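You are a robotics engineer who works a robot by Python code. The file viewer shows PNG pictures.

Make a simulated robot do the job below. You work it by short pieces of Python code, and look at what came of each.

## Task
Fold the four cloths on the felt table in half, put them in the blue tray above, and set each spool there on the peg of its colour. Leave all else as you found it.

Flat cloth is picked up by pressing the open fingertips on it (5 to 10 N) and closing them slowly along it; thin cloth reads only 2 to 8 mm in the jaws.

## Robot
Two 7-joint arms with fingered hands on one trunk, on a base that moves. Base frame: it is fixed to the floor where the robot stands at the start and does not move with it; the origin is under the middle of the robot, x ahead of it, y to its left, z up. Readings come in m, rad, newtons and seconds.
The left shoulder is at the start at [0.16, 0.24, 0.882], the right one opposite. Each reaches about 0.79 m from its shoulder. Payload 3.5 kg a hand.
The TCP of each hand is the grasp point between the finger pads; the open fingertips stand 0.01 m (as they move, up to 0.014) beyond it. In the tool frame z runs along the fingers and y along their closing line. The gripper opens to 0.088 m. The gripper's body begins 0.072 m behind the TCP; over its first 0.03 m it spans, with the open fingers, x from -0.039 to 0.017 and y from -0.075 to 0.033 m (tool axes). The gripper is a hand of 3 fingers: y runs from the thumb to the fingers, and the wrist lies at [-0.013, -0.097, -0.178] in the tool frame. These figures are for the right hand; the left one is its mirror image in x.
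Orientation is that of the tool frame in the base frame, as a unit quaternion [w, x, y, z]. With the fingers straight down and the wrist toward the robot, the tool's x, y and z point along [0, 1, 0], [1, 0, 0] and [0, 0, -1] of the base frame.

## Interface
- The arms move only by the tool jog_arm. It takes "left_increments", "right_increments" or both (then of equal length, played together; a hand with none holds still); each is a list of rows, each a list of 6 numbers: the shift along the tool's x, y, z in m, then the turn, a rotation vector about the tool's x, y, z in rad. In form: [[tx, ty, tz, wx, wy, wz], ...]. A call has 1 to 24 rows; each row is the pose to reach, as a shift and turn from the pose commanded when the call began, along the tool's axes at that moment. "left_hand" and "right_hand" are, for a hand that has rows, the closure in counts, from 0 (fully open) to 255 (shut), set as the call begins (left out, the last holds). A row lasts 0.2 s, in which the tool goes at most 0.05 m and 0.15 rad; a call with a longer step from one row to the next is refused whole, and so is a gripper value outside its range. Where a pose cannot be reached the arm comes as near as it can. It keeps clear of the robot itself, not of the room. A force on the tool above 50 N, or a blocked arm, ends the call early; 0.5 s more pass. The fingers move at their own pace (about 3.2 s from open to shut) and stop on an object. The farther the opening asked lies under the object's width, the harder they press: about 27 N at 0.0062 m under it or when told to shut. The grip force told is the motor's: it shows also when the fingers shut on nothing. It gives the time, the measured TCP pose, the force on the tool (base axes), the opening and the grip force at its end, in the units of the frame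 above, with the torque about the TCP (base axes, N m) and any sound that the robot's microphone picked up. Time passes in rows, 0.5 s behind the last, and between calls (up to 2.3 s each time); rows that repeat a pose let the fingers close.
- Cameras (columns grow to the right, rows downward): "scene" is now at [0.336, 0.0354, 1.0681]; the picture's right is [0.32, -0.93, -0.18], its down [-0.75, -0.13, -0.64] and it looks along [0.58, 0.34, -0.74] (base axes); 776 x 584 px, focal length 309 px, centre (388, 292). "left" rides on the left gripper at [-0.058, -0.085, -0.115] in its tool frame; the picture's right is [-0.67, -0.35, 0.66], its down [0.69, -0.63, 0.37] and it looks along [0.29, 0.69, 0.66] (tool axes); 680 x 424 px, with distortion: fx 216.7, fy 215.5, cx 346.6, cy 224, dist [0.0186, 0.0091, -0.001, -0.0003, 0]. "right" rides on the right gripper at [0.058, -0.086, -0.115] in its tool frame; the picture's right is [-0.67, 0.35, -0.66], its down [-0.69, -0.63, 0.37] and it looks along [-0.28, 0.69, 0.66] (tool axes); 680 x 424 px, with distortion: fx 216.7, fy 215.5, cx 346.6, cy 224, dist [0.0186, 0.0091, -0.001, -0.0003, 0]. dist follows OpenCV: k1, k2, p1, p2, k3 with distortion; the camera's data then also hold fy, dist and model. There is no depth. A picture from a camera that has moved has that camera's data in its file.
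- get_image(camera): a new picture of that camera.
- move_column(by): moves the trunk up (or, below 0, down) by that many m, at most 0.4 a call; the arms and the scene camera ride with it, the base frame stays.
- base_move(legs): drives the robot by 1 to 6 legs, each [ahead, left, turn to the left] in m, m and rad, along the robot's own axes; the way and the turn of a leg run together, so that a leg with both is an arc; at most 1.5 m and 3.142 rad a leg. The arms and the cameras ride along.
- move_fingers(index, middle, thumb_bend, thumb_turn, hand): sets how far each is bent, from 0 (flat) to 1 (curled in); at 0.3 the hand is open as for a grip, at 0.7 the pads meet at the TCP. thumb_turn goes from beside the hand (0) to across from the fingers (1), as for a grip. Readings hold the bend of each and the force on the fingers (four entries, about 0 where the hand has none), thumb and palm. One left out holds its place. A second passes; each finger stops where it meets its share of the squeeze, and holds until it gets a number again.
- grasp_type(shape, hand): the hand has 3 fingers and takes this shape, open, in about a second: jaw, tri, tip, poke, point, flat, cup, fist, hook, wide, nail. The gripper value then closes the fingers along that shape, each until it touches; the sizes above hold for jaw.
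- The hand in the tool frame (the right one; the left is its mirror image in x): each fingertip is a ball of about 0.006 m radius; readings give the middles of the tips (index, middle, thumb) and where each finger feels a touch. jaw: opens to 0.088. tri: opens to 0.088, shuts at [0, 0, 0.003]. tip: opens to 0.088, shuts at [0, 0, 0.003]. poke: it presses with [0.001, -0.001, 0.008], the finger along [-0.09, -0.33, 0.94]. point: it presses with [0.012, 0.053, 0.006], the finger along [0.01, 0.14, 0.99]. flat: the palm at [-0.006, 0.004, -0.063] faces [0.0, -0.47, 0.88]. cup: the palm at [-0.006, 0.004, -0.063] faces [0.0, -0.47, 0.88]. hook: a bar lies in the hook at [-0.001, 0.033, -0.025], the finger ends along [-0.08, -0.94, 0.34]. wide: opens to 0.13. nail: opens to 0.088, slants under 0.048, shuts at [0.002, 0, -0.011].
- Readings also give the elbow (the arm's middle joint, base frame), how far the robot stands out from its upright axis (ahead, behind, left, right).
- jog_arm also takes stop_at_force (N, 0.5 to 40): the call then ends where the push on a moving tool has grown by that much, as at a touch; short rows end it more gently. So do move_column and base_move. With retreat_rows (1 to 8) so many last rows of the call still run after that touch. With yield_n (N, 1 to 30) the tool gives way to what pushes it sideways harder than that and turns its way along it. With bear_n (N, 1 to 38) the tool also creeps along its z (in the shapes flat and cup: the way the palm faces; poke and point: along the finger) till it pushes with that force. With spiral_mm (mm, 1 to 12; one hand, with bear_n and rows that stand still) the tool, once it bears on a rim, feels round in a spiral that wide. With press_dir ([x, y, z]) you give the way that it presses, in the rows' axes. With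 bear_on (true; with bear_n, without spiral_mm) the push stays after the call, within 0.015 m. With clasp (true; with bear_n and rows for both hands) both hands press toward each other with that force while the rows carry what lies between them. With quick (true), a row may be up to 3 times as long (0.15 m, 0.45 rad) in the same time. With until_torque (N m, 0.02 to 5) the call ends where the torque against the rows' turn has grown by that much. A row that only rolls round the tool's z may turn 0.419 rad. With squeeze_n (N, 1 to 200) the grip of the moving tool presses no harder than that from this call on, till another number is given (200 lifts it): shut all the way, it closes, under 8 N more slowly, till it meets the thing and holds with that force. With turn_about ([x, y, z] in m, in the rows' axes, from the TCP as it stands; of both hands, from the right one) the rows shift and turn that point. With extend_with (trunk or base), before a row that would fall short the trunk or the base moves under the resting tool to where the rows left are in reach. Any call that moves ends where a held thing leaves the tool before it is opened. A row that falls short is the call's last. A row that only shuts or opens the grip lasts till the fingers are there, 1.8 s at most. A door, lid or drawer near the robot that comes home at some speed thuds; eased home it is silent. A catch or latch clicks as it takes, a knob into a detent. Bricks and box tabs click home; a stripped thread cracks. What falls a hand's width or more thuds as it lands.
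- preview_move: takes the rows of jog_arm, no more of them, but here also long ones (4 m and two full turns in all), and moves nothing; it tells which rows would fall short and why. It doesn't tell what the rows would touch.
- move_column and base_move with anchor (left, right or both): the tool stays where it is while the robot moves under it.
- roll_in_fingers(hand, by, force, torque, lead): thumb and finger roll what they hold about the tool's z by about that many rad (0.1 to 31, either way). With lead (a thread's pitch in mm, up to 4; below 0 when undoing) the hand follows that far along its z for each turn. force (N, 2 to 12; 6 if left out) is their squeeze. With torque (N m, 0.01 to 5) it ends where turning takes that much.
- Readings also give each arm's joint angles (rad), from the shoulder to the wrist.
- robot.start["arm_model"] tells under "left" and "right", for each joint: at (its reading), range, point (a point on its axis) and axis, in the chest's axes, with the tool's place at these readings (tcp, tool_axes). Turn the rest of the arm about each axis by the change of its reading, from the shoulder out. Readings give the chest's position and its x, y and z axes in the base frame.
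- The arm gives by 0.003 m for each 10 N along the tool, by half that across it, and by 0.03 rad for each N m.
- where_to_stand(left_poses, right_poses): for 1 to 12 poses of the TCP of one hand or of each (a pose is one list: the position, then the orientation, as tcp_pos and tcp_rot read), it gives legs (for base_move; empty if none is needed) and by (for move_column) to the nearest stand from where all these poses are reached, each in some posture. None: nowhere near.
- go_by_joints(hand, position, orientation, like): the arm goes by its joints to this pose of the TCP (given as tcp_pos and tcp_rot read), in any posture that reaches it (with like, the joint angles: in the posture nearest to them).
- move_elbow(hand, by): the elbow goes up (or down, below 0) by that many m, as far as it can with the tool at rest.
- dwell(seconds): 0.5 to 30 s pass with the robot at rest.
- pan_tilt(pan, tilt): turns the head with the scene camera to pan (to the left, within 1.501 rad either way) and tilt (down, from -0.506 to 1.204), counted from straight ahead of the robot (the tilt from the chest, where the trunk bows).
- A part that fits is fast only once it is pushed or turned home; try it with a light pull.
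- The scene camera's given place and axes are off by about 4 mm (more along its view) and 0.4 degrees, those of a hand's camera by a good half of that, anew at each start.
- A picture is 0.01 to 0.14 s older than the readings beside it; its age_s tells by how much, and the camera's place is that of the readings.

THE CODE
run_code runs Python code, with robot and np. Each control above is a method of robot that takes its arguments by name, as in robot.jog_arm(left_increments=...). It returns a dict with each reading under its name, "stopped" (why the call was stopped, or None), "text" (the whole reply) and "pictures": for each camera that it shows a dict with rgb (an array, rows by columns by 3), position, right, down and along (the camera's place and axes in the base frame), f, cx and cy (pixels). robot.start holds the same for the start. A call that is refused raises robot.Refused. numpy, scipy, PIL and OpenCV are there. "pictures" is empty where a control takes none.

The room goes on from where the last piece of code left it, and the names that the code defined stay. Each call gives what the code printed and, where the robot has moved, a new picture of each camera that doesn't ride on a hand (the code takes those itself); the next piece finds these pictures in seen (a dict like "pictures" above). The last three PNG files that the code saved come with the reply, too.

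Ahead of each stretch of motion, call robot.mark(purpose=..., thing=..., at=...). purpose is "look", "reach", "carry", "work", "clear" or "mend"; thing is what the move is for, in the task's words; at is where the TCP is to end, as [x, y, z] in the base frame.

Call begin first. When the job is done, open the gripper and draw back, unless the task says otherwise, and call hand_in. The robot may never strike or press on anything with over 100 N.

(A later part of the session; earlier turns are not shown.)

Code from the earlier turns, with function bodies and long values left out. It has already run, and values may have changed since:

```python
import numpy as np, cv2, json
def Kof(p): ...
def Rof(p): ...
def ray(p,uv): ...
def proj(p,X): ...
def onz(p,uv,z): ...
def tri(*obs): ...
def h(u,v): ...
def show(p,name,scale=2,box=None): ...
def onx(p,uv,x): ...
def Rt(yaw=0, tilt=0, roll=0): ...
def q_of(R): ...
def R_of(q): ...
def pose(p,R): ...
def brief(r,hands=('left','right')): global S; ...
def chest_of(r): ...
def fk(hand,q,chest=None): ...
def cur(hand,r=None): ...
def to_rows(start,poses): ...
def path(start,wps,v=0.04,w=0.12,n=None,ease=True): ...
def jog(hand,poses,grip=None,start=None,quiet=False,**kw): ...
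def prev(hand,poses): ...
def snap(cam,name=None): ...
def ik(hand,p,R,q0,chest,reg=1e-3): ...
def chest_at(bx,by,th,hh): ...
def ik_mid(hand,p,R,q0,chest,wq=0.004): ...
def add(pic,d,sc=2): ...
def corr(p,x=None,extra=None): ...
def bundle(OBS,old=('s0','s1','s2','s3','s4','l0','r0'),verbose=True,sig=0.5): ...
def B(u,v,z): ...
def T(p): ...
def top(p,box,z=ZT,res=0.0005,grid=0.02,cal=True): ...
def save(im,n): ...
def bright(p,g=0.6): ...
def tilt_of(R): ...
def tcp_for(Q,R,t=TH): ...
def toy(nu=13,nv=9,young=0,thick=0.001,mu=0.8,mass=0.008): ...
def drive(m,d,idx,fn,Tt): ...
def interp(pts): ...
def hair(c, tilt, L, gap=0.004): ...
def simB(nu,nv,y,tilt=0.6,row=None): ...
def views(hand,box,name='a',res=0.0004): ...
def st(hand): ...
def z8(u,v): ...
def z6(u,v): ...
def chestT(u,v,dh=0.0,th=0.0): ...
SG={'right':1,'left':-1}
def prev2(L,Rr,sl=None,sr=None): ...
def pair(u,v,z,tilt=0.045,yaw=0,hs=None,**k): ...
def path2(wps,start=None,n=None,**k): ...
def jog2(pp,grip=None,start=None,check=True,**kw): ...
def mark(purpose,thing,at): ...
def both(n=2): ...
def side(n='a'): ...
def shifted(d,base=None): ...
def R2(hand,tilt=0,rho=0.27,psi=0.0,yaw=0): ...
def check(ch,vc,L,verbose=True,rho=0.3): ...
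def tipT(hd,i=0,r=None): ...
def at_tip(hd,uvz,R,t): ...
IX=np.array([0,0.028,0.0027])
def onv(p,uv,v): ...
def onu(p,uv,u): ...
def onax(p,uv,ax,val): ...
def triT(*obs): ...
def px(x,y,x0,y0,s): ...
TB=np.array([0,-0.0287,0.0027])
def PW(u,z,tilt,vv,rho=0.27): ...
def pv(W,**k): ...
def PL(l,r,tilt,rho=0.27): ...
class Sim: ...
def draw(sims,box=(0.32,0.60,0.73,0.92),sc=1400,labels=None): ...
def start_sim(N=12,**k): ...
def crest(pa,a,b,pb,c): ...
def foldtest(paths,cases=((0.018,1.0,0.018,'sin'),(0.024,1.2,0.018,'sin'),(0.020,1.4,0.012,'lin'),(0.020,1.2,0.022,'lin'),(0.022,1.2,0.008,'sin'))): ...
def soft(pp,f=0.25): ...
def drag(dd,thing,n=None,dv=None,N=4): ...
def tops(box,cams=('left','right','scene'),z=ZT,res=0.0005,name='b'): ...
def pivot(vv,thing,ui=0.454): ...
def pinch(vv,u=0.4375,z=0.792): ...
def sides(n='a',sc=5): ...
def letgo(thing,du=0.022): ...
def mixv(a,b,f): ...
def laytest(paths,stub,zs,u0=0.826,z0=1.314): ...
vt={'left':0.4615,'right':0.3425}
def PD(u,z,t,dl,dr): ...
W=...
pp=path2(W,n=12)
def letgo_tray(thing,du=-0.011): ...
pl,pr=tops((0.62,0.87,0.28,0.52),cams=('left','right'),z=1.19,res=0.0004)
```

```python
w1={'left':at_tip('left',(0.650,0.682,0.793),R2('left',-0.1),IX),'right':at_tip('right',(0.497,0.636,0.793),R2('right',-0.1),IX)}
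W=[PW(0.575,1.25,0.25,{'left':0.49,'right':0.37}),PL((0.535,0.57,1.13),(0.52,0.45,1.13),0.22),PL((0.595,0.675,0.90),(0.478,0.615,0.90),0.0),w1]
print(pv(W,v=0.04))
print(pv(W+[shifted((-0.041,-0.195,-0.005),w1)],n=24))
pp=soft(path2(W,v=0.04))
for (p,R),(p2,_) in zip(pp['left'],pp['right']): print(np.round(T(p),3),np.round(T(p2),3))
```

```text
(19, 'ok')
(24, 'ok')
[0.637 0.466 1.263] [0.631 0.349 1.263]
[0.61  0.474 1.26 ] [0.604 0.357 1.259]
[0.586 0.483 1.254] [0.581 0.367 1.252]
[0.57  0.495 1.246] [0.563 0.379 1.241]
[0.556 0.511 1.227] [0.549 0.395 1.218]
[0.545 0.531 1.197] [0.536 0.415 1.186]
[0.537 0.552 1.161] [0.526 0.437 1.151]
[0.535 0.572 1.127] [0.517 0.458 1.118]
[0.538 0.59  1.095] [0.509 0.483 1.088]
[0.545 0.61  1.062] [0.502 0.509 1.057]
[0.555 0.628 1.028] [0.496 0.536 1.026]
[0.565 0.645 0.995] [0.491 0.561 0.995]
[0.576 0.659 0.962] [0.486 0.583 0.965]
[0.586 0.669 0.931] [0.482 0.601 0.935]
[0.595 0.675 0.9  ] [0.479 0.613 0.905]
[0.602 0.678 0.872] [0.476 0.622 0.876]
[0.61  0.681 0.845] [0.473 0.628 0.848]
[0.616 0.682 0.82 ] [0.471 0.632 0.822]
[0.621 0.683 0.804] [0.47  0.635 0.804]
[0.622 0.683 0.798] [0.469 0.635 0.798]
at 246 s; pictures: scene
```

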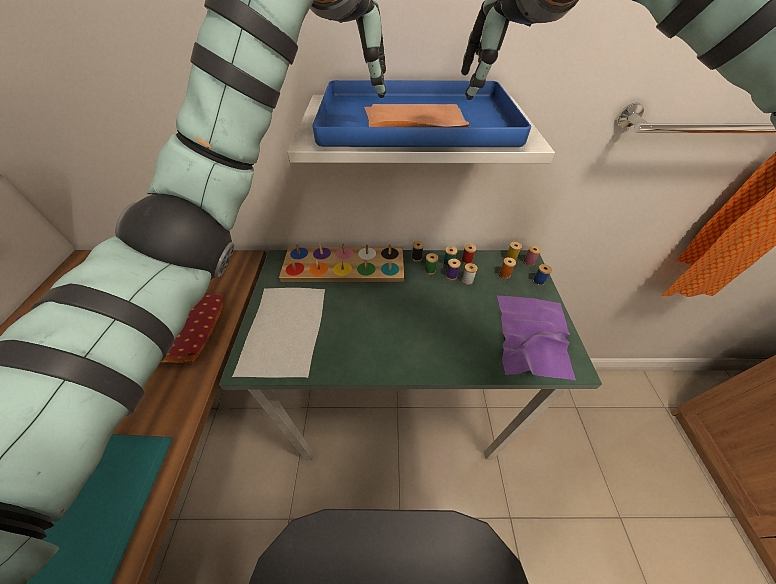

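```python
mark('reach','white cloth',w1['right'][0])
r=jog2(pp)
for hd in SG: print(hd,tipT(hd,0),tipT(hd,2))
pl,pr=both()
```

```text
t 250.8 stopped None base [0.0142, 0.4446, 0.049] chest [0.0157, 0.4467, 1.1835]
  left pos [0.5869, 0.7145, 0.799] rot [0.063, 0.679, 0.72, -0.129] F [-0.7, 0.0, 1.6] w 0.0428 gf 0.0 elbow [0.217, 0.8031, 0.958]
    q [0.607, 0.457, -0.18, 1.307, 1.011, -1.342, 0.681] ff [0.0, 0.0, 0.1, 0.1, 0.1, 0.0] tips [[-0.0002, 0.0268, 0.0033], [0.0066, -0.0035, -0.0383], [0.0, -0.0275, 0.0036]]
  right pos [0.4355, 0.657, 0.7979] rot [-0.13, 0.687, 0.712, 0.056] F [0.2, 1.2, -1.1] w 0.0435 gf 0.1 elbow [0.339, 0.321, 1.07]
    q [1.339, -0.01, -1.557, 1.22, 0.979, -1.3, 2.265] ff [0.1, 0.1, 0.0, 0.0, 0.1, 0.0] tips [[-0.0003, 0.0277, 0.0027], [-0.0081, -0.0037, -0.0406], [0.0004, -0.0297, 0.0034]]
  > left joints allow a turn about the tool's z of: [1.047, -0.698]
  > right joints allow a turn about the tool's z of: [0.524, -1.92]
  bend [0.5, 0.93, 0.5, 1.0] T [0.6226 0.6837 0.799 ] Fm None tq [0.19, -0.15, 0.09] tilt/roll/yaw [-0.1   -0.269 -0.006]
  bend [0.5, 0.93, 0.5, 1.0] T [0.4684 0.6339 0.7979] Fm None tq [-0.01, -0.12, 0.12] tilt/roll/yaw [-0.099  0.265 -0.002]
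right [0.4957 0.6343 0.7925] [0.4386 0.6353 0.7977]
left [0.6489 0.6824 0.7932] [0.5948 0.6829 0.7983]
saved l159
saved r160
at 251 s; pictures: scene, a.png
```

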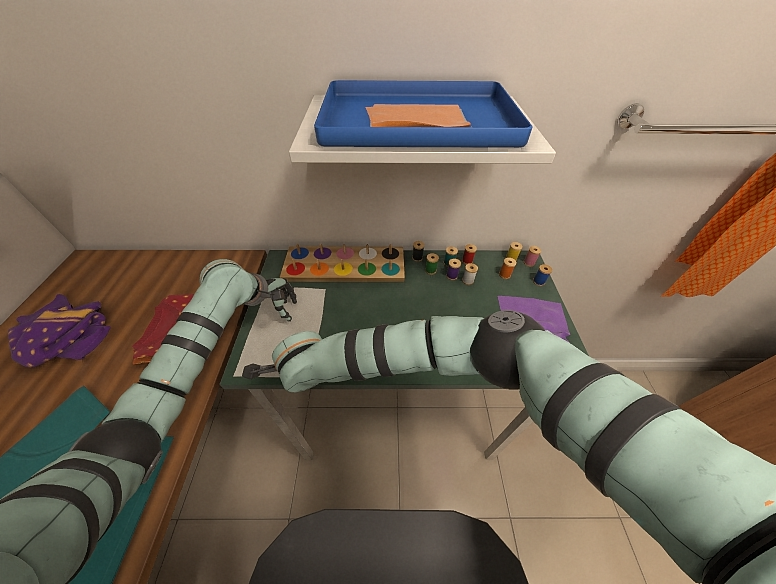

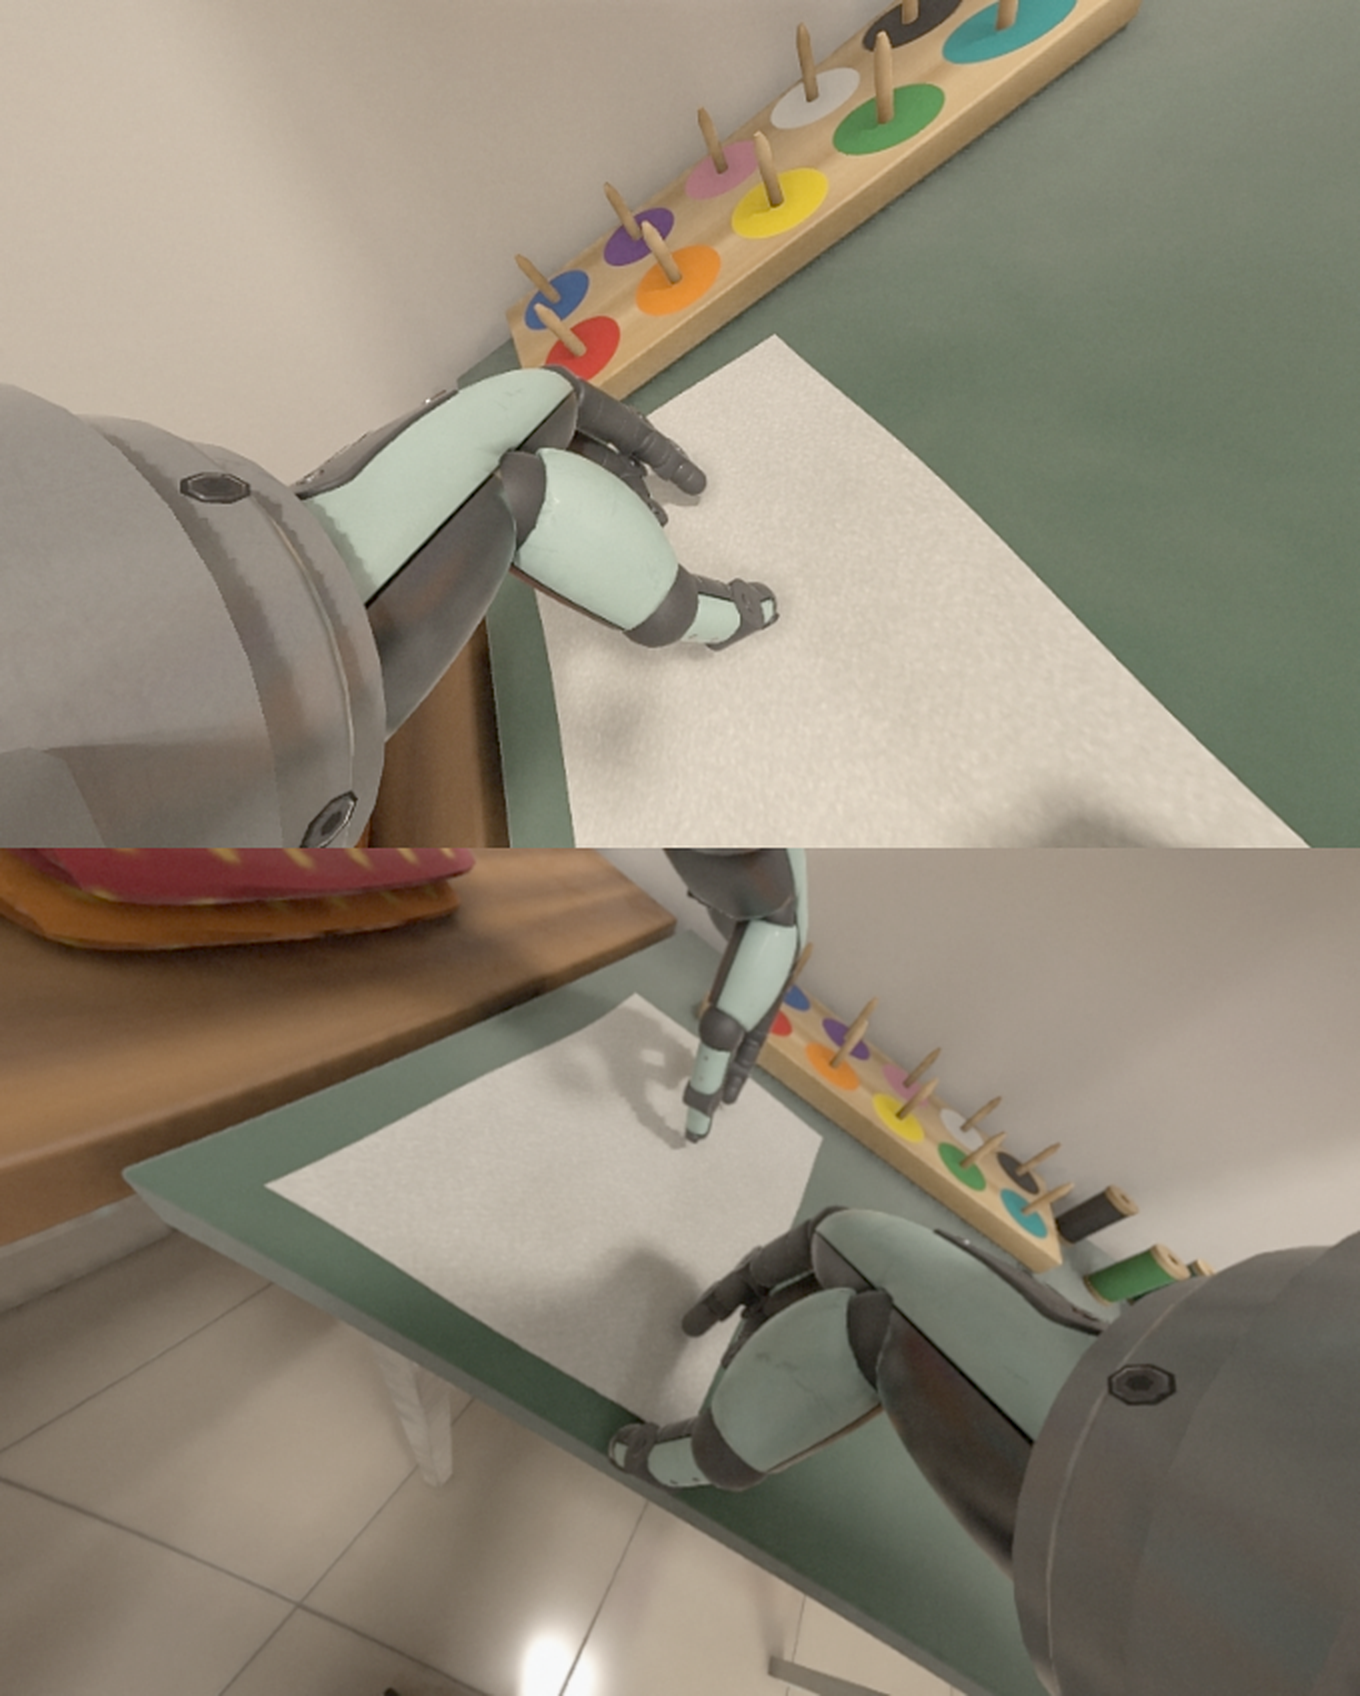

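```python
def drag(dd,thing,n=None,dv=None,N=4.5,z=0.7875):
    pp={}
    n=n or max(5,int(np.ceil(max(abs(dd[hd]) for hd in SG)/0.0062)))
    for hd in SG:
        p,R=cur(hd); p=p+B(0,0,z-tipT(hd,0)[2])
        rows=[(p+B(0,0,0.002),R),(p,R),(p,R)]
        for i in range(1,n+1):
            u=i/n; u=0.6*u+0.4*(0.5-0.5*np.cos(np.pi*u))
            rows.append((p+B(dd[hd]*u,(dv[hd] if dv else 0)*u,0),R))
        pp[hd]=rows
    mark('work',thing,pp['right'][-1][0])
    r=jog2(pp,bear_n=N)
    for hd in SG: print(hd,tipT(hd,0),tipT(hd,2))
drag({hd:-0.040 for hd in SG},'white cloth',n=20,dv={hd:-0.195 for hd in SG},N=5.5)
pl,pr,ps=tops((0.38,0.72,0.38,0.66))
```

```text
t 255.8 stopped None base [0.0142, 0.4447, 0.051] chest [0.0137, 0.4462, 1.1836]
  left pos [0.5571, 0.5177, 0.7925] rot [0.064, 0.678, 0.721, -0.127] F [-0.7, 1.2, 3.6] w 0.0433 gf 0.0 elbow [0.219, 0.701, 0.932]
    q [0.62, 0.126, -0.389, 1.405, 0.634, -1.431, 1.068] ff [3.2, 0.0, 0.0, 0.0, 0.0, 0.1] tips [[-0.0002, 0.0268, 0.0033], [0.0066, -0.0035, -0.0383], [0.0, -0.0275, 0.0036]]
  right pos [0.4065, 0.465, 0.7924] rot [-0.127, 0.683, 0.717, 0.065] F [3.8, 10.1, 13.1] w 0.0435 gf 0.0 elbow [0.346, 0.128, 1.064]
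    q [1.147, 0.604, -1.602, 1.948, 0.75, -1.393, 2.398] ff [6.5, 0.0, 0.0, 0.0, 0.0, 0.1] tips [[-0.0003, 0.0277, 0.0027], [-0.0081, -0.0037, -0.0406], [0.0004, -0.0297, 0.0034]]
  > left_touch: [[0.0042, 0.0292, 0.0089], -, -]
  > right_touch: [[-0.0049, 0.0301, 0.0095], -, -]
  > left joints allow a turn about the tool's z of: [1.571, -1.047]
  > right joints allow a turn about the tool's z of: [0.698, -3.142]
  bend [0.5, 0.93, 0.5, 1.0] T [0.5828 0.4886 0.7925] Fm None tq [0.16, -0.15, 0.01] tilt/roll/yaw [-0.097 -0.268 -0.003]
  bend [0.5, 0.93, 0.5, 1.0] T [0.4297 0.4437 0.7924] Fm None tq [-0.1, -0.37, 0.33] tilt/roll/yaw [-0.08   0.274  0.009]
right [0.4571 0.4444 0.7875] [0.3998 0.4447 0.7916]
left [0.6091 0.4875 0.7868] [0.5551 0.4877 0.7917]
saved l161
saved r162
saved s163
at 256 s; pictures: scene, b.png
```

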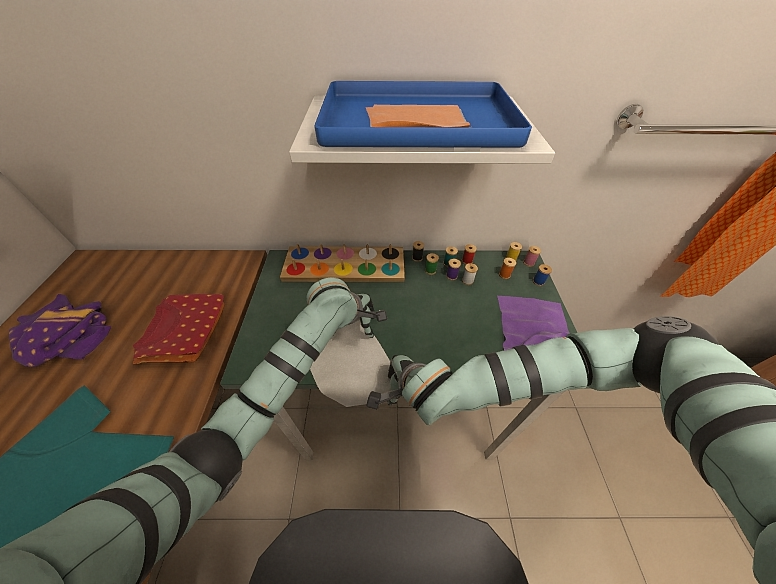

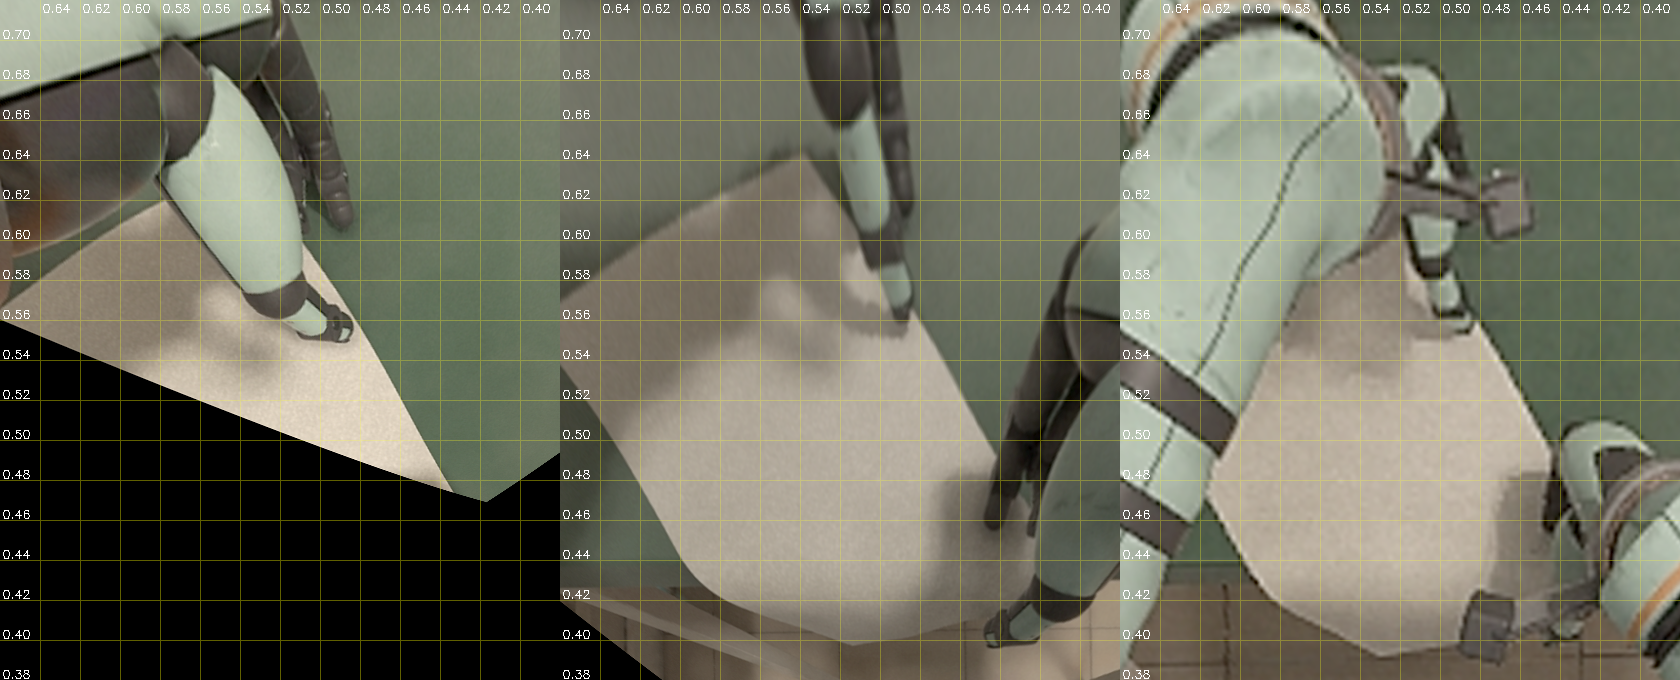

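```python
show(np.vstack([bright(pl),bright(pr)]),'a',2)
save(np.hstack([top(p,(0.34,0.70,0.38,0.72),res=0.0005) for p in (pr,ps)]),'b')
```

```text
at 256 s; pictures: a.png, b.png
```

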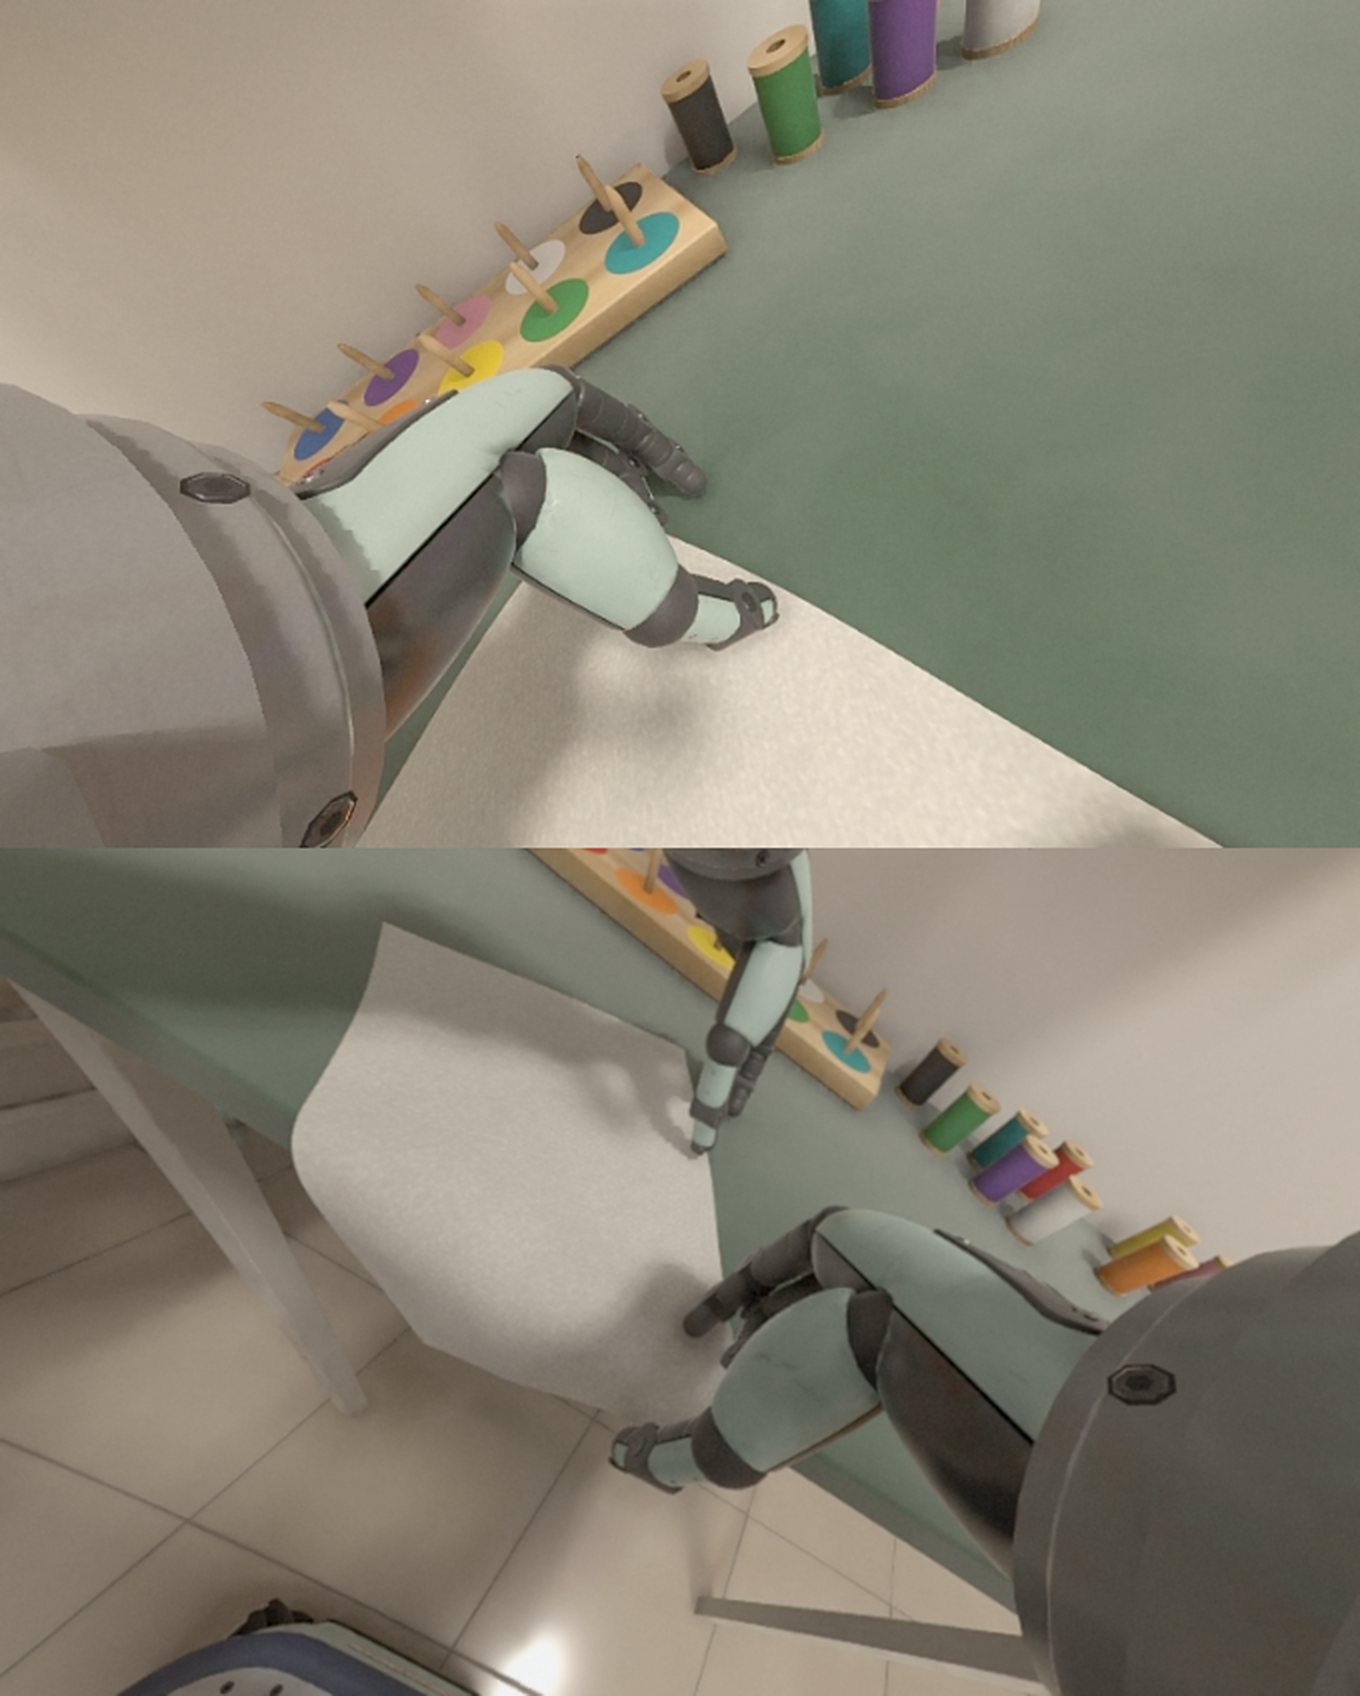

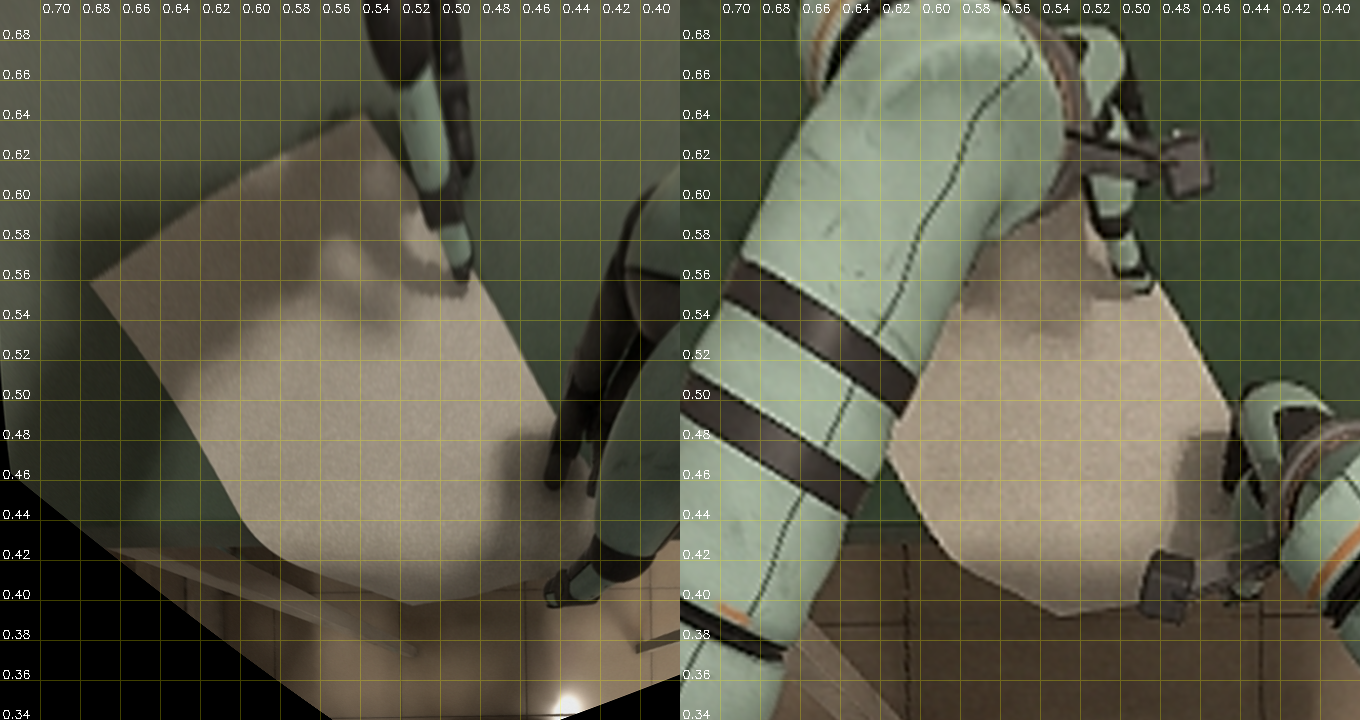

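```python
piv=np.array([0.457,0.4445]);rel=np.array([0.164,0.085]);RL=R2('left',-0.1);tl=np.array(S['left_fingertips'][0])
def arcpt(a): 
    c,s=np.cos(a),np.sin(a); return piv+np.array([c*rel[0]-s*rel[1],s*rel[0]+c*rel[1]])
a0=np.radians(31);q=arcpt(a0)
WL=[at_tip('left',(0.603,0.497,0.798),RL,tl),at_tip('left',(0.562,0.585,0.801),RL,tl),at_tip('left',(q[0],q[1],0.793),RL,tl)]
pL=path(cur('left'),WL,n=7)+[at_tip('left',(q[0],q[1],z),RL,tl) for z in (0.789,0.7868,0.786)]
n=13
for i in range(1,n+1):
    u=i/n; u=0.6*u+0.4*(0.5-0.5*np.cos(np.pi*u)); q=arcpt(a0*(1-u)-0.02*u); pL.append(at_tip('left',(q[0],q[1],0.786),RL,tl))
p,R=cur('right');pR=[(p+B(0.0005,0.0015,0.0025),R)]*len(pL)
mark('mend','white cloth',pL[-1][0])
r=jog2({'left':pL,'right':pR})
for hd in SG: print(hd,tipT(hd,0),tipT(hd,2))
pl,pr,ps=tops((0.38,0.72,0.38,0.66))
show(bright(pr),'a',2)
```

```text
t 261.2 stopped None base [0.0142, 0.4447, 0.051] chest [0.013, 0.4458, 1.1842]
  left pos [0.5687, 0.5584, 0.7929] rot [0.063, 0.677, 0.723, -0.127] F [-1.9, 5.1, 7.9] w 0.0449 gf 0.1 elbow [0.228, 0.737, 0.943]
    q [0.646, 0.253, -0.417, 1.389, 0.745, -1.384, 1.052] ff [1.0, 0.0, 0.0, 0.0, 0.0, 0.1] tips [[-0.0002, 0.0291, 0.0027], [0.0066, -0.0035, -0.0383], [-0.0005, -0.0287, 0.0031]]
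  right pos [0.4068, 0.4639, 0.7925] rot [-0.127, 0.686, 0.713, 0.061] F [0.6, 0.9, 9.2] w 0.0433 gf 0.0 elbow [0.346, 0.129, 1.065]
    q [1.148, 0.602, -1.6, 1.943, 0.768, -1.398, 2.398] ff [3.9, 0.0, 0.0, 0.0, 0.1, 0.1] tips [[-0.0001, 0.0273, 0.0029], [-0.0062, -0.0026, -0.0385], [0.0004, -0.0297, 0.0034]]
  > left_touch: [[0.0042, 0.031, 0.0098], -, -]
  > right_touch: [[-0.0052, 0.0284, 0.009], -, -]
  > left joints allow a turn about the tool's z of: [1.571, -1.571]
  > right joints allow a turn about the tool's z of: [0.698, -3.665]
  bend [0.49, 0.93, 0.5, 1.0] T [0.5964 0.5287 0.7929] Fm None tq [-0.07, -0.09, 0.01] tilt/roll/yaw [-0.098 -0.266  0.001]
  bend [0.5, 0.93, 0.5, 1.0] T [0.4299 0.4426 0.7925] Fm None tq [0.07, -0.56, 0.14] tilt/roll/yaw [-0.087  0.268 -0.001]
right [0.4569 0.4432 0.7873] [0.4001 0.4439 0.7919]
left [0.6251 0.5278 0.7875] [0.5676 0.5273 0.7929]
saved l164
saved r165
saved s166
at 261 s; pictures: scene, b.png, a.png
```

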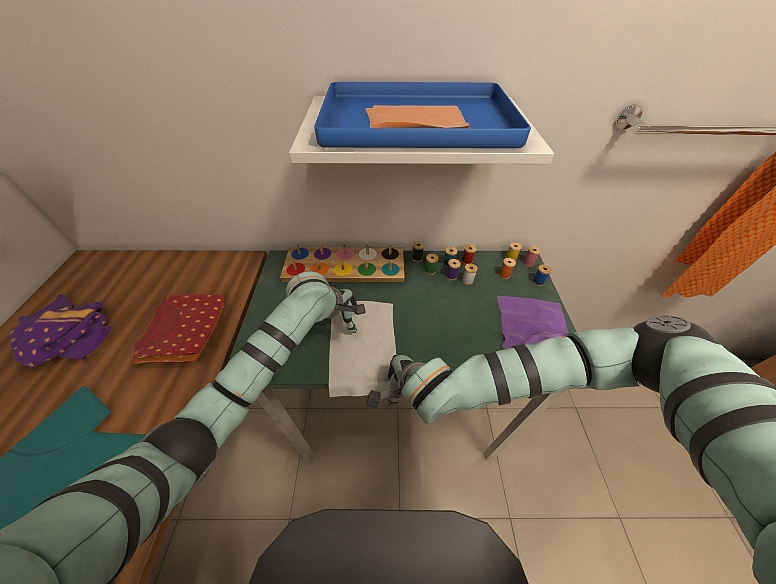

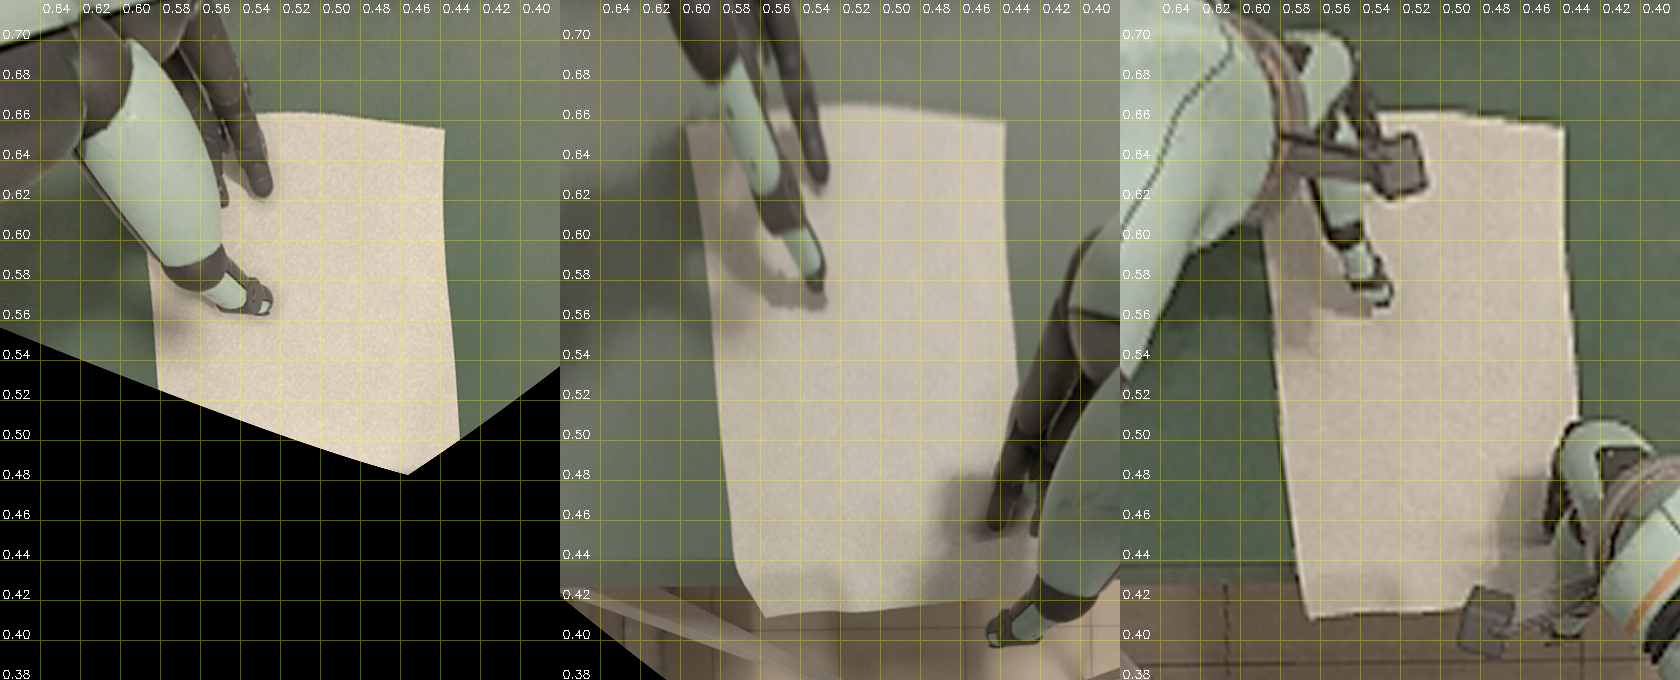

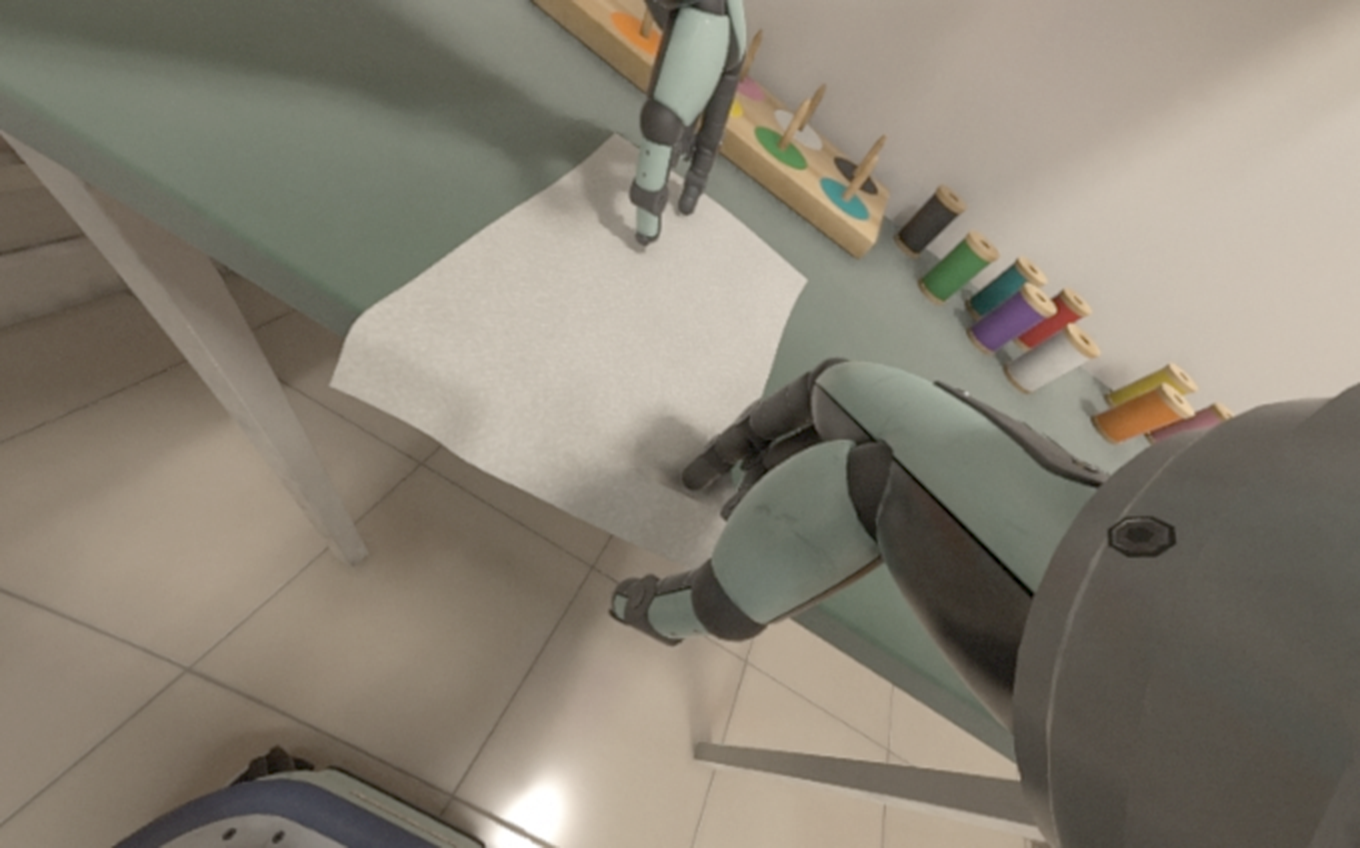

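```python
p,R=cur('left');q0=arcpt(-0.02)
rows=[(p+B(*(arcpt(-0.02-0.088*f)-q0),0),R) for f in (0.2,0.5,0.8,1)]
mark('mend','white cloth',rows[-1][0])
jog('left',rows)
pr,ps=tops((0.38,0.72,0.38,0.66),cams=('right','scene'))
vv={'left':0.561,'right':0.442}
def pivW(vv,ut=0.4295):
    return [{hd:at_tip(hd,(0.454,vv[hd],0.7945),R2(hd,0.1),IX) for hd in SG},
       {hd:at_tip(hd,(0.454,vv[hd],0.7955),R2(hd,0.55),IX) for hd in SG},
       {hd:at_tip(hd,(0.455,vv[hd],0.7945),R2(hd,1.0),IX) for hd in SG},
       {hd:at_tip(hd,(ut,vv[hd],0.748),R2(hd,1.1),TB) for hd in SG}]
W=pivW(vv)
W[0]['left']=at_tip('left',(0.618,0.516,0.803),R2('left',-0.03),IX)
W[1]['left']=at_tip('left',(0.475,0.556,0.803),R2('left',0.5),IX)
print(pv(W,n=17))
```

```text
t 262.3 stopped None base [0.0141, 0.4446, 0.051] chest [0.0135, 0.4456, 1.1841]
  left pos [0.5762, 0.5434, 0.7927] rot [0.063, 0.677, 0.723, -0.127] F [-1.0, 3.1, 7.7] w 0.0428 gf 0.1 elbow [0.236, 0.725, 0.947]
    q [0.681, 0.22, -0.429, 1.337, 0.724, -1.367, 1.059] ff [1.1, 0.1, 0.0, 0.0, 0.0, 0.1] tips [[0.0004, 0.027, 0.0027], [0.0066, -0.0035, -0.0383], [-0.0005, -0.0287, 0.0031]]
  > left_touch: [[0.0036, 0.0285, 0.0091], -, -]
  > right_touch: [[-0.0043, 0.0287, 0.009], -, -]
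  > left joints allow a turn about the tool's z of: [1.396, -1.396]
saved r167
saved s168
(17, 'ok')
at 262 s; pictures: scene, b.png
```

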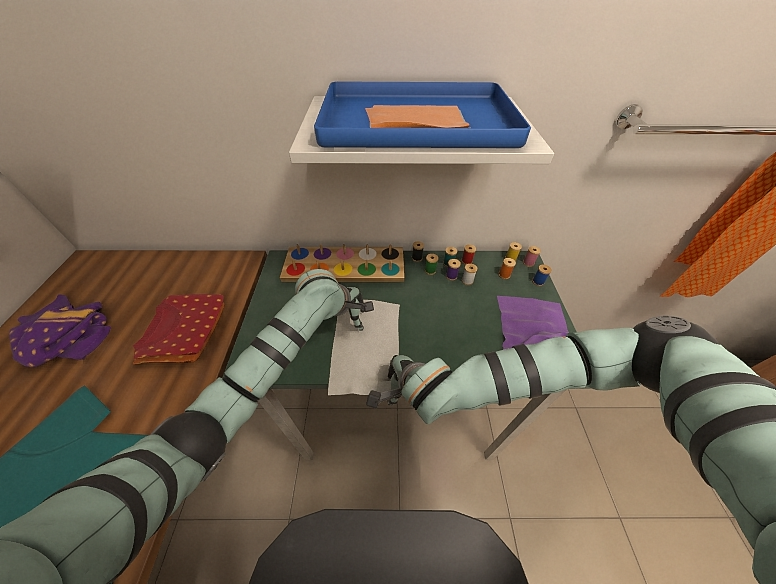

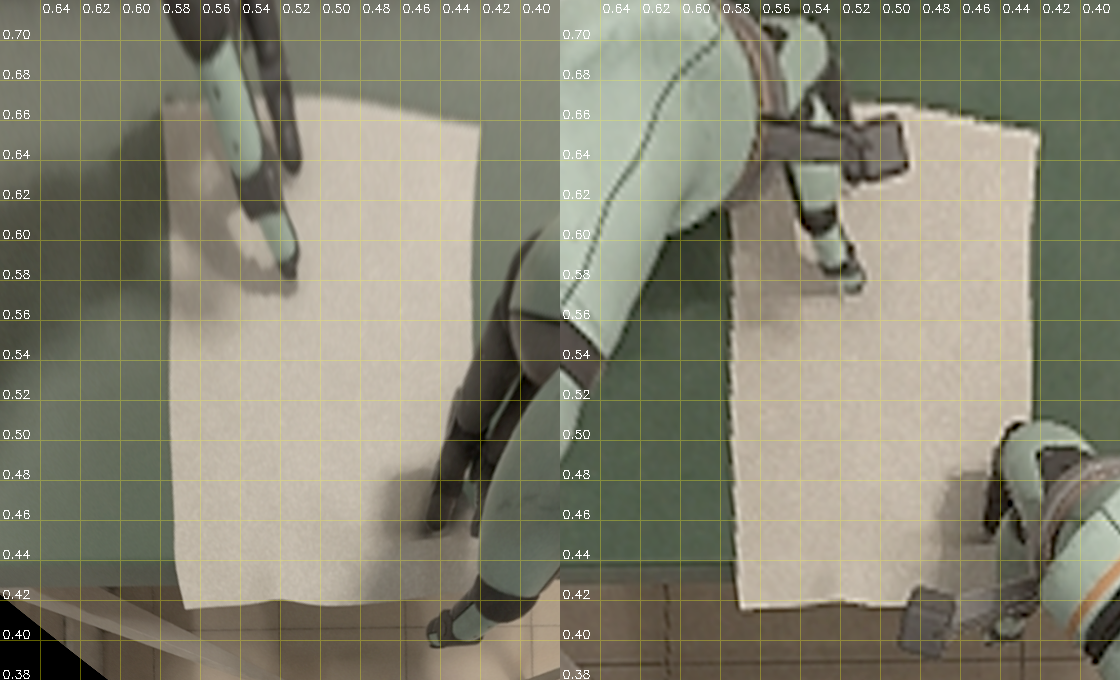

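```python
vv={'left':0.554,'right':0.438}
IX2=np.array([0,0.0325,0.003]);TB2=np.array([0,-0.0325,0.003])
W=[{'left':at_tip('left',(0.620,0.516,0.803),R2('left',-0.05),IX),'right':at_tip('right',(0.456,0.442,0.7955),R2('right',0.0),IX)},
   {'left':at_tip('left',(0.478,0.551,0.806),R2('left',0.35),IX2),'right':at_tip('right',(0.458,0.439,0.797),R2('right',0.35),IX2)},
   {hd:at_tip(hd,(0.457,vv[hd],0.797),R2(hd,0.7),IX2) for hd in SG},
   {hd:at_tip(hd,(0.459,vv[hd],0.795),R2(hd,1.0),IX2) for hd in SG},
   {hd:at_tip(hd,(0.4295,vv[hd],0.742),R2(hd,1.1),TB2) for hd in SG}]
pp={};seg=[(W[:1],2),(W[1:2],5),(W[2:],8)];st0=None
for hd in SG:
    pp[hd]=path(cur(hd),[W[0][hd]],n=2)+path(W[0][hd],[w[hd] for w in W[1:]],n=14)
for (p,R),(p2,R_) in zip(pp['left'],pp['right']): print(np.round(T(p+R@IX2),3),np.round(T(p+R@TB2),3),np.round(T(p2+R_@IX2),3),round(tilt_of(R)[0],2),round(tilt_of(R_)[0],2))
prev2(pp['left'],pp['right'])
```

```text
[0.63  0.514 0.795] [0.565 0.514 0.799] [0.461 0.442 0.791] -0.07 -0.04
[0.624 0.516 0.802] [0.56  0.516 0.806] [0.461 0.442 0.795] -0.05 0.0
[0.596 0.523 0.804] [0.531 0.523 0.804] [0.46  0.441 0.796] 0.0 0.06
[0.565 0.531 0.805] [0.5   0.531 0.801] [0.46  0.441 0.796] 0.07 0.12
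[0.534 0.538 0.806] [0.469 0.538 0.797] [0.459 0.44  0.796] 0.14 0.2
[0.505 0.545 0.806] [0.442 0.545 0.792] [0.459 0.439 0.797] 0.22 0.28
[0.485 0.55  0.806] [0.422 0.55  0.787] [0.458 0.439 0.797] 0.3 0.36
[0.474 0.552 0.806] [0.414 0.552 0.78 ] [0.457 0.439 0.797] 0.4 0.46
[0.466 0.553 0.803] [0.409 0.553 0.772] [0.457 0.438 0.797] 0.5 0.55
[0.46  0.554 0.799] [0.407 0.554 0.763] [0.457 0.438 0.797] 0.6 0.64
[0.457 0.554 0.797] [0.407 0.554 0.755] [0.457 0.438 0.797] 0.7 0.74
[0.457 0.554 0.796] [0.411 0.554 0.749] [0.458 0.438 0.796] 0.8 0.82
[0.458 0.554 0.794] [0.417 0.554 0.744] [0.458 0.438 0.795] 0.89 0.9
[0.459 0.554 0.795] [0.422 0.554 0.741] [0.459 0.438 0.795] 0.97 0.98
[0.459 0.554 0.796] [0.426 0.554 0.74 ] [0.459 0.438 0.797] 1.04 1.04
[0.459 0.554 0.8  ] [0.43  0.554 0.742] [0.459 0.438 0.8  ] 1.1 1.1
every row is in reach
at 262 s; pictures: scene
```

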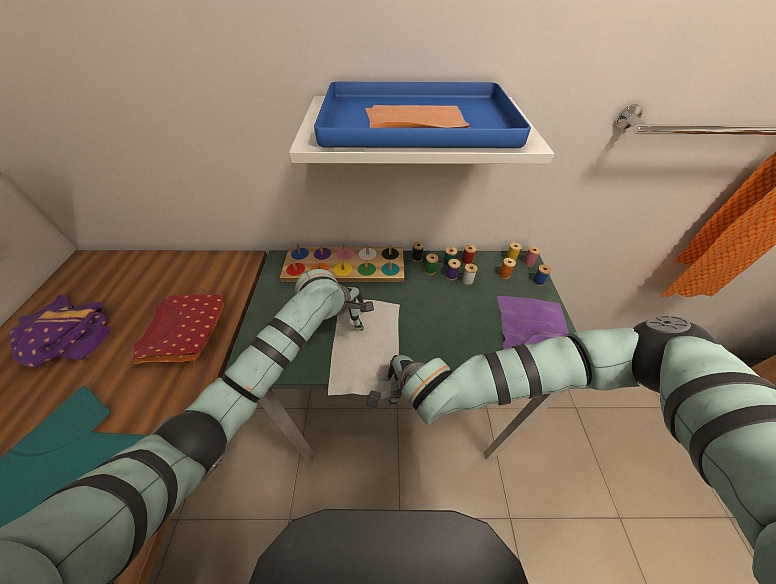

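```python
W[1]['left']=at_tip('left',(0.468,0.552,0.812),R2('left',0.35),IX2)
W[2]={hd:at_tip(hd,(0.453,vv[hd],0.797),R2(hd,0.7),IX2) for hd in SG}
for hd in SG:
    pp[hd]=path(cur(hd),[W[0][hd]],n=2)+path(W[0][hd],[w[hd] for w in W[1:]],n=15)
mark('reach','white cloth',B(0.436,vv['right'],0.794))
r=jog2(pp,grip=105)
for hd in SG: print(hd,tipT(hd,0),tipT(hd,2))
pl,pr=both();ps=snap('scene')
save(top(ps,(0.38,0.70,0.38,0.62)),'b')
```

```text
t 267.3 stopped None base [0.0142, 0.4446, 0.049] chest [0.0136, 0.4454, 1.184]
  left pos [0.4128, 0.5749, 0.7698] rot [0.44, 0.634, 0.564, 0.293] F [-1.6, -2.0, -0.7] w 0.0533 gf 0.0 elbow [0.029, 0.795, 0.899]
    q [0.014, 0.44, -0.843, 1.557, -1.801, -0.962, 2.742] ff [0.1, 0.0, 0.0, 0.0, 0.0, 0.1] tips [[0.0001, 0.0326, 0.0032], [0.0066, -0.0035, -0.0383], [-0.0003, -0.0329, 0.0034]]
  right pos [0.419, 0.4589, 0.7677] rot [0.268, 0.533, 0.664, 0.451] F [1.6, 2.8, -1.1] w 0.0535 gf 0.0 elbow [0.236, 0.157, 0.932]
    q [0.654, 0.354, -1.714, 1.421, -0.684, -1.834, 2.847] ff [0.0, 0.0, 0.1, 0.0, 0.1, 0.0] tips [[-0.0004, 0.0325, 0.0041], [-0.0062, -0.0026, -0.0385], [0.0, -0.0332, 0.0024]]
  > left joints allow a turn about the tool's z of: [2.618, -1.222]
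  > right joints allow a turn about the tool's z of: [0.698, -2.967]
  bend [0.46, 0.93, 0.45, 1.0] T [0.4416 0.5531 0.7698] Fm None tq [0.16, 0.11, 0.32] tilt/roll/yaw [ 1.095 -0.125  0.001]
  bend [0.46, 0.93, 0.46, 1.0] T [0.4418 0.4369 0.7677] Fm None tq [0.3, -0.32, 0.03] tilt/roll/yaw [1.085 0.125 0.003]
right [0.4606 0.4377 0.7946] [0.4284 0.4375 0.7373]
left [0.4593 0.5524 0.7974] [0.4293 0.5519 0.7391]
saved l169
saved r170
saved s171
at 267 s; pictures: scene, a.png, b.png
```

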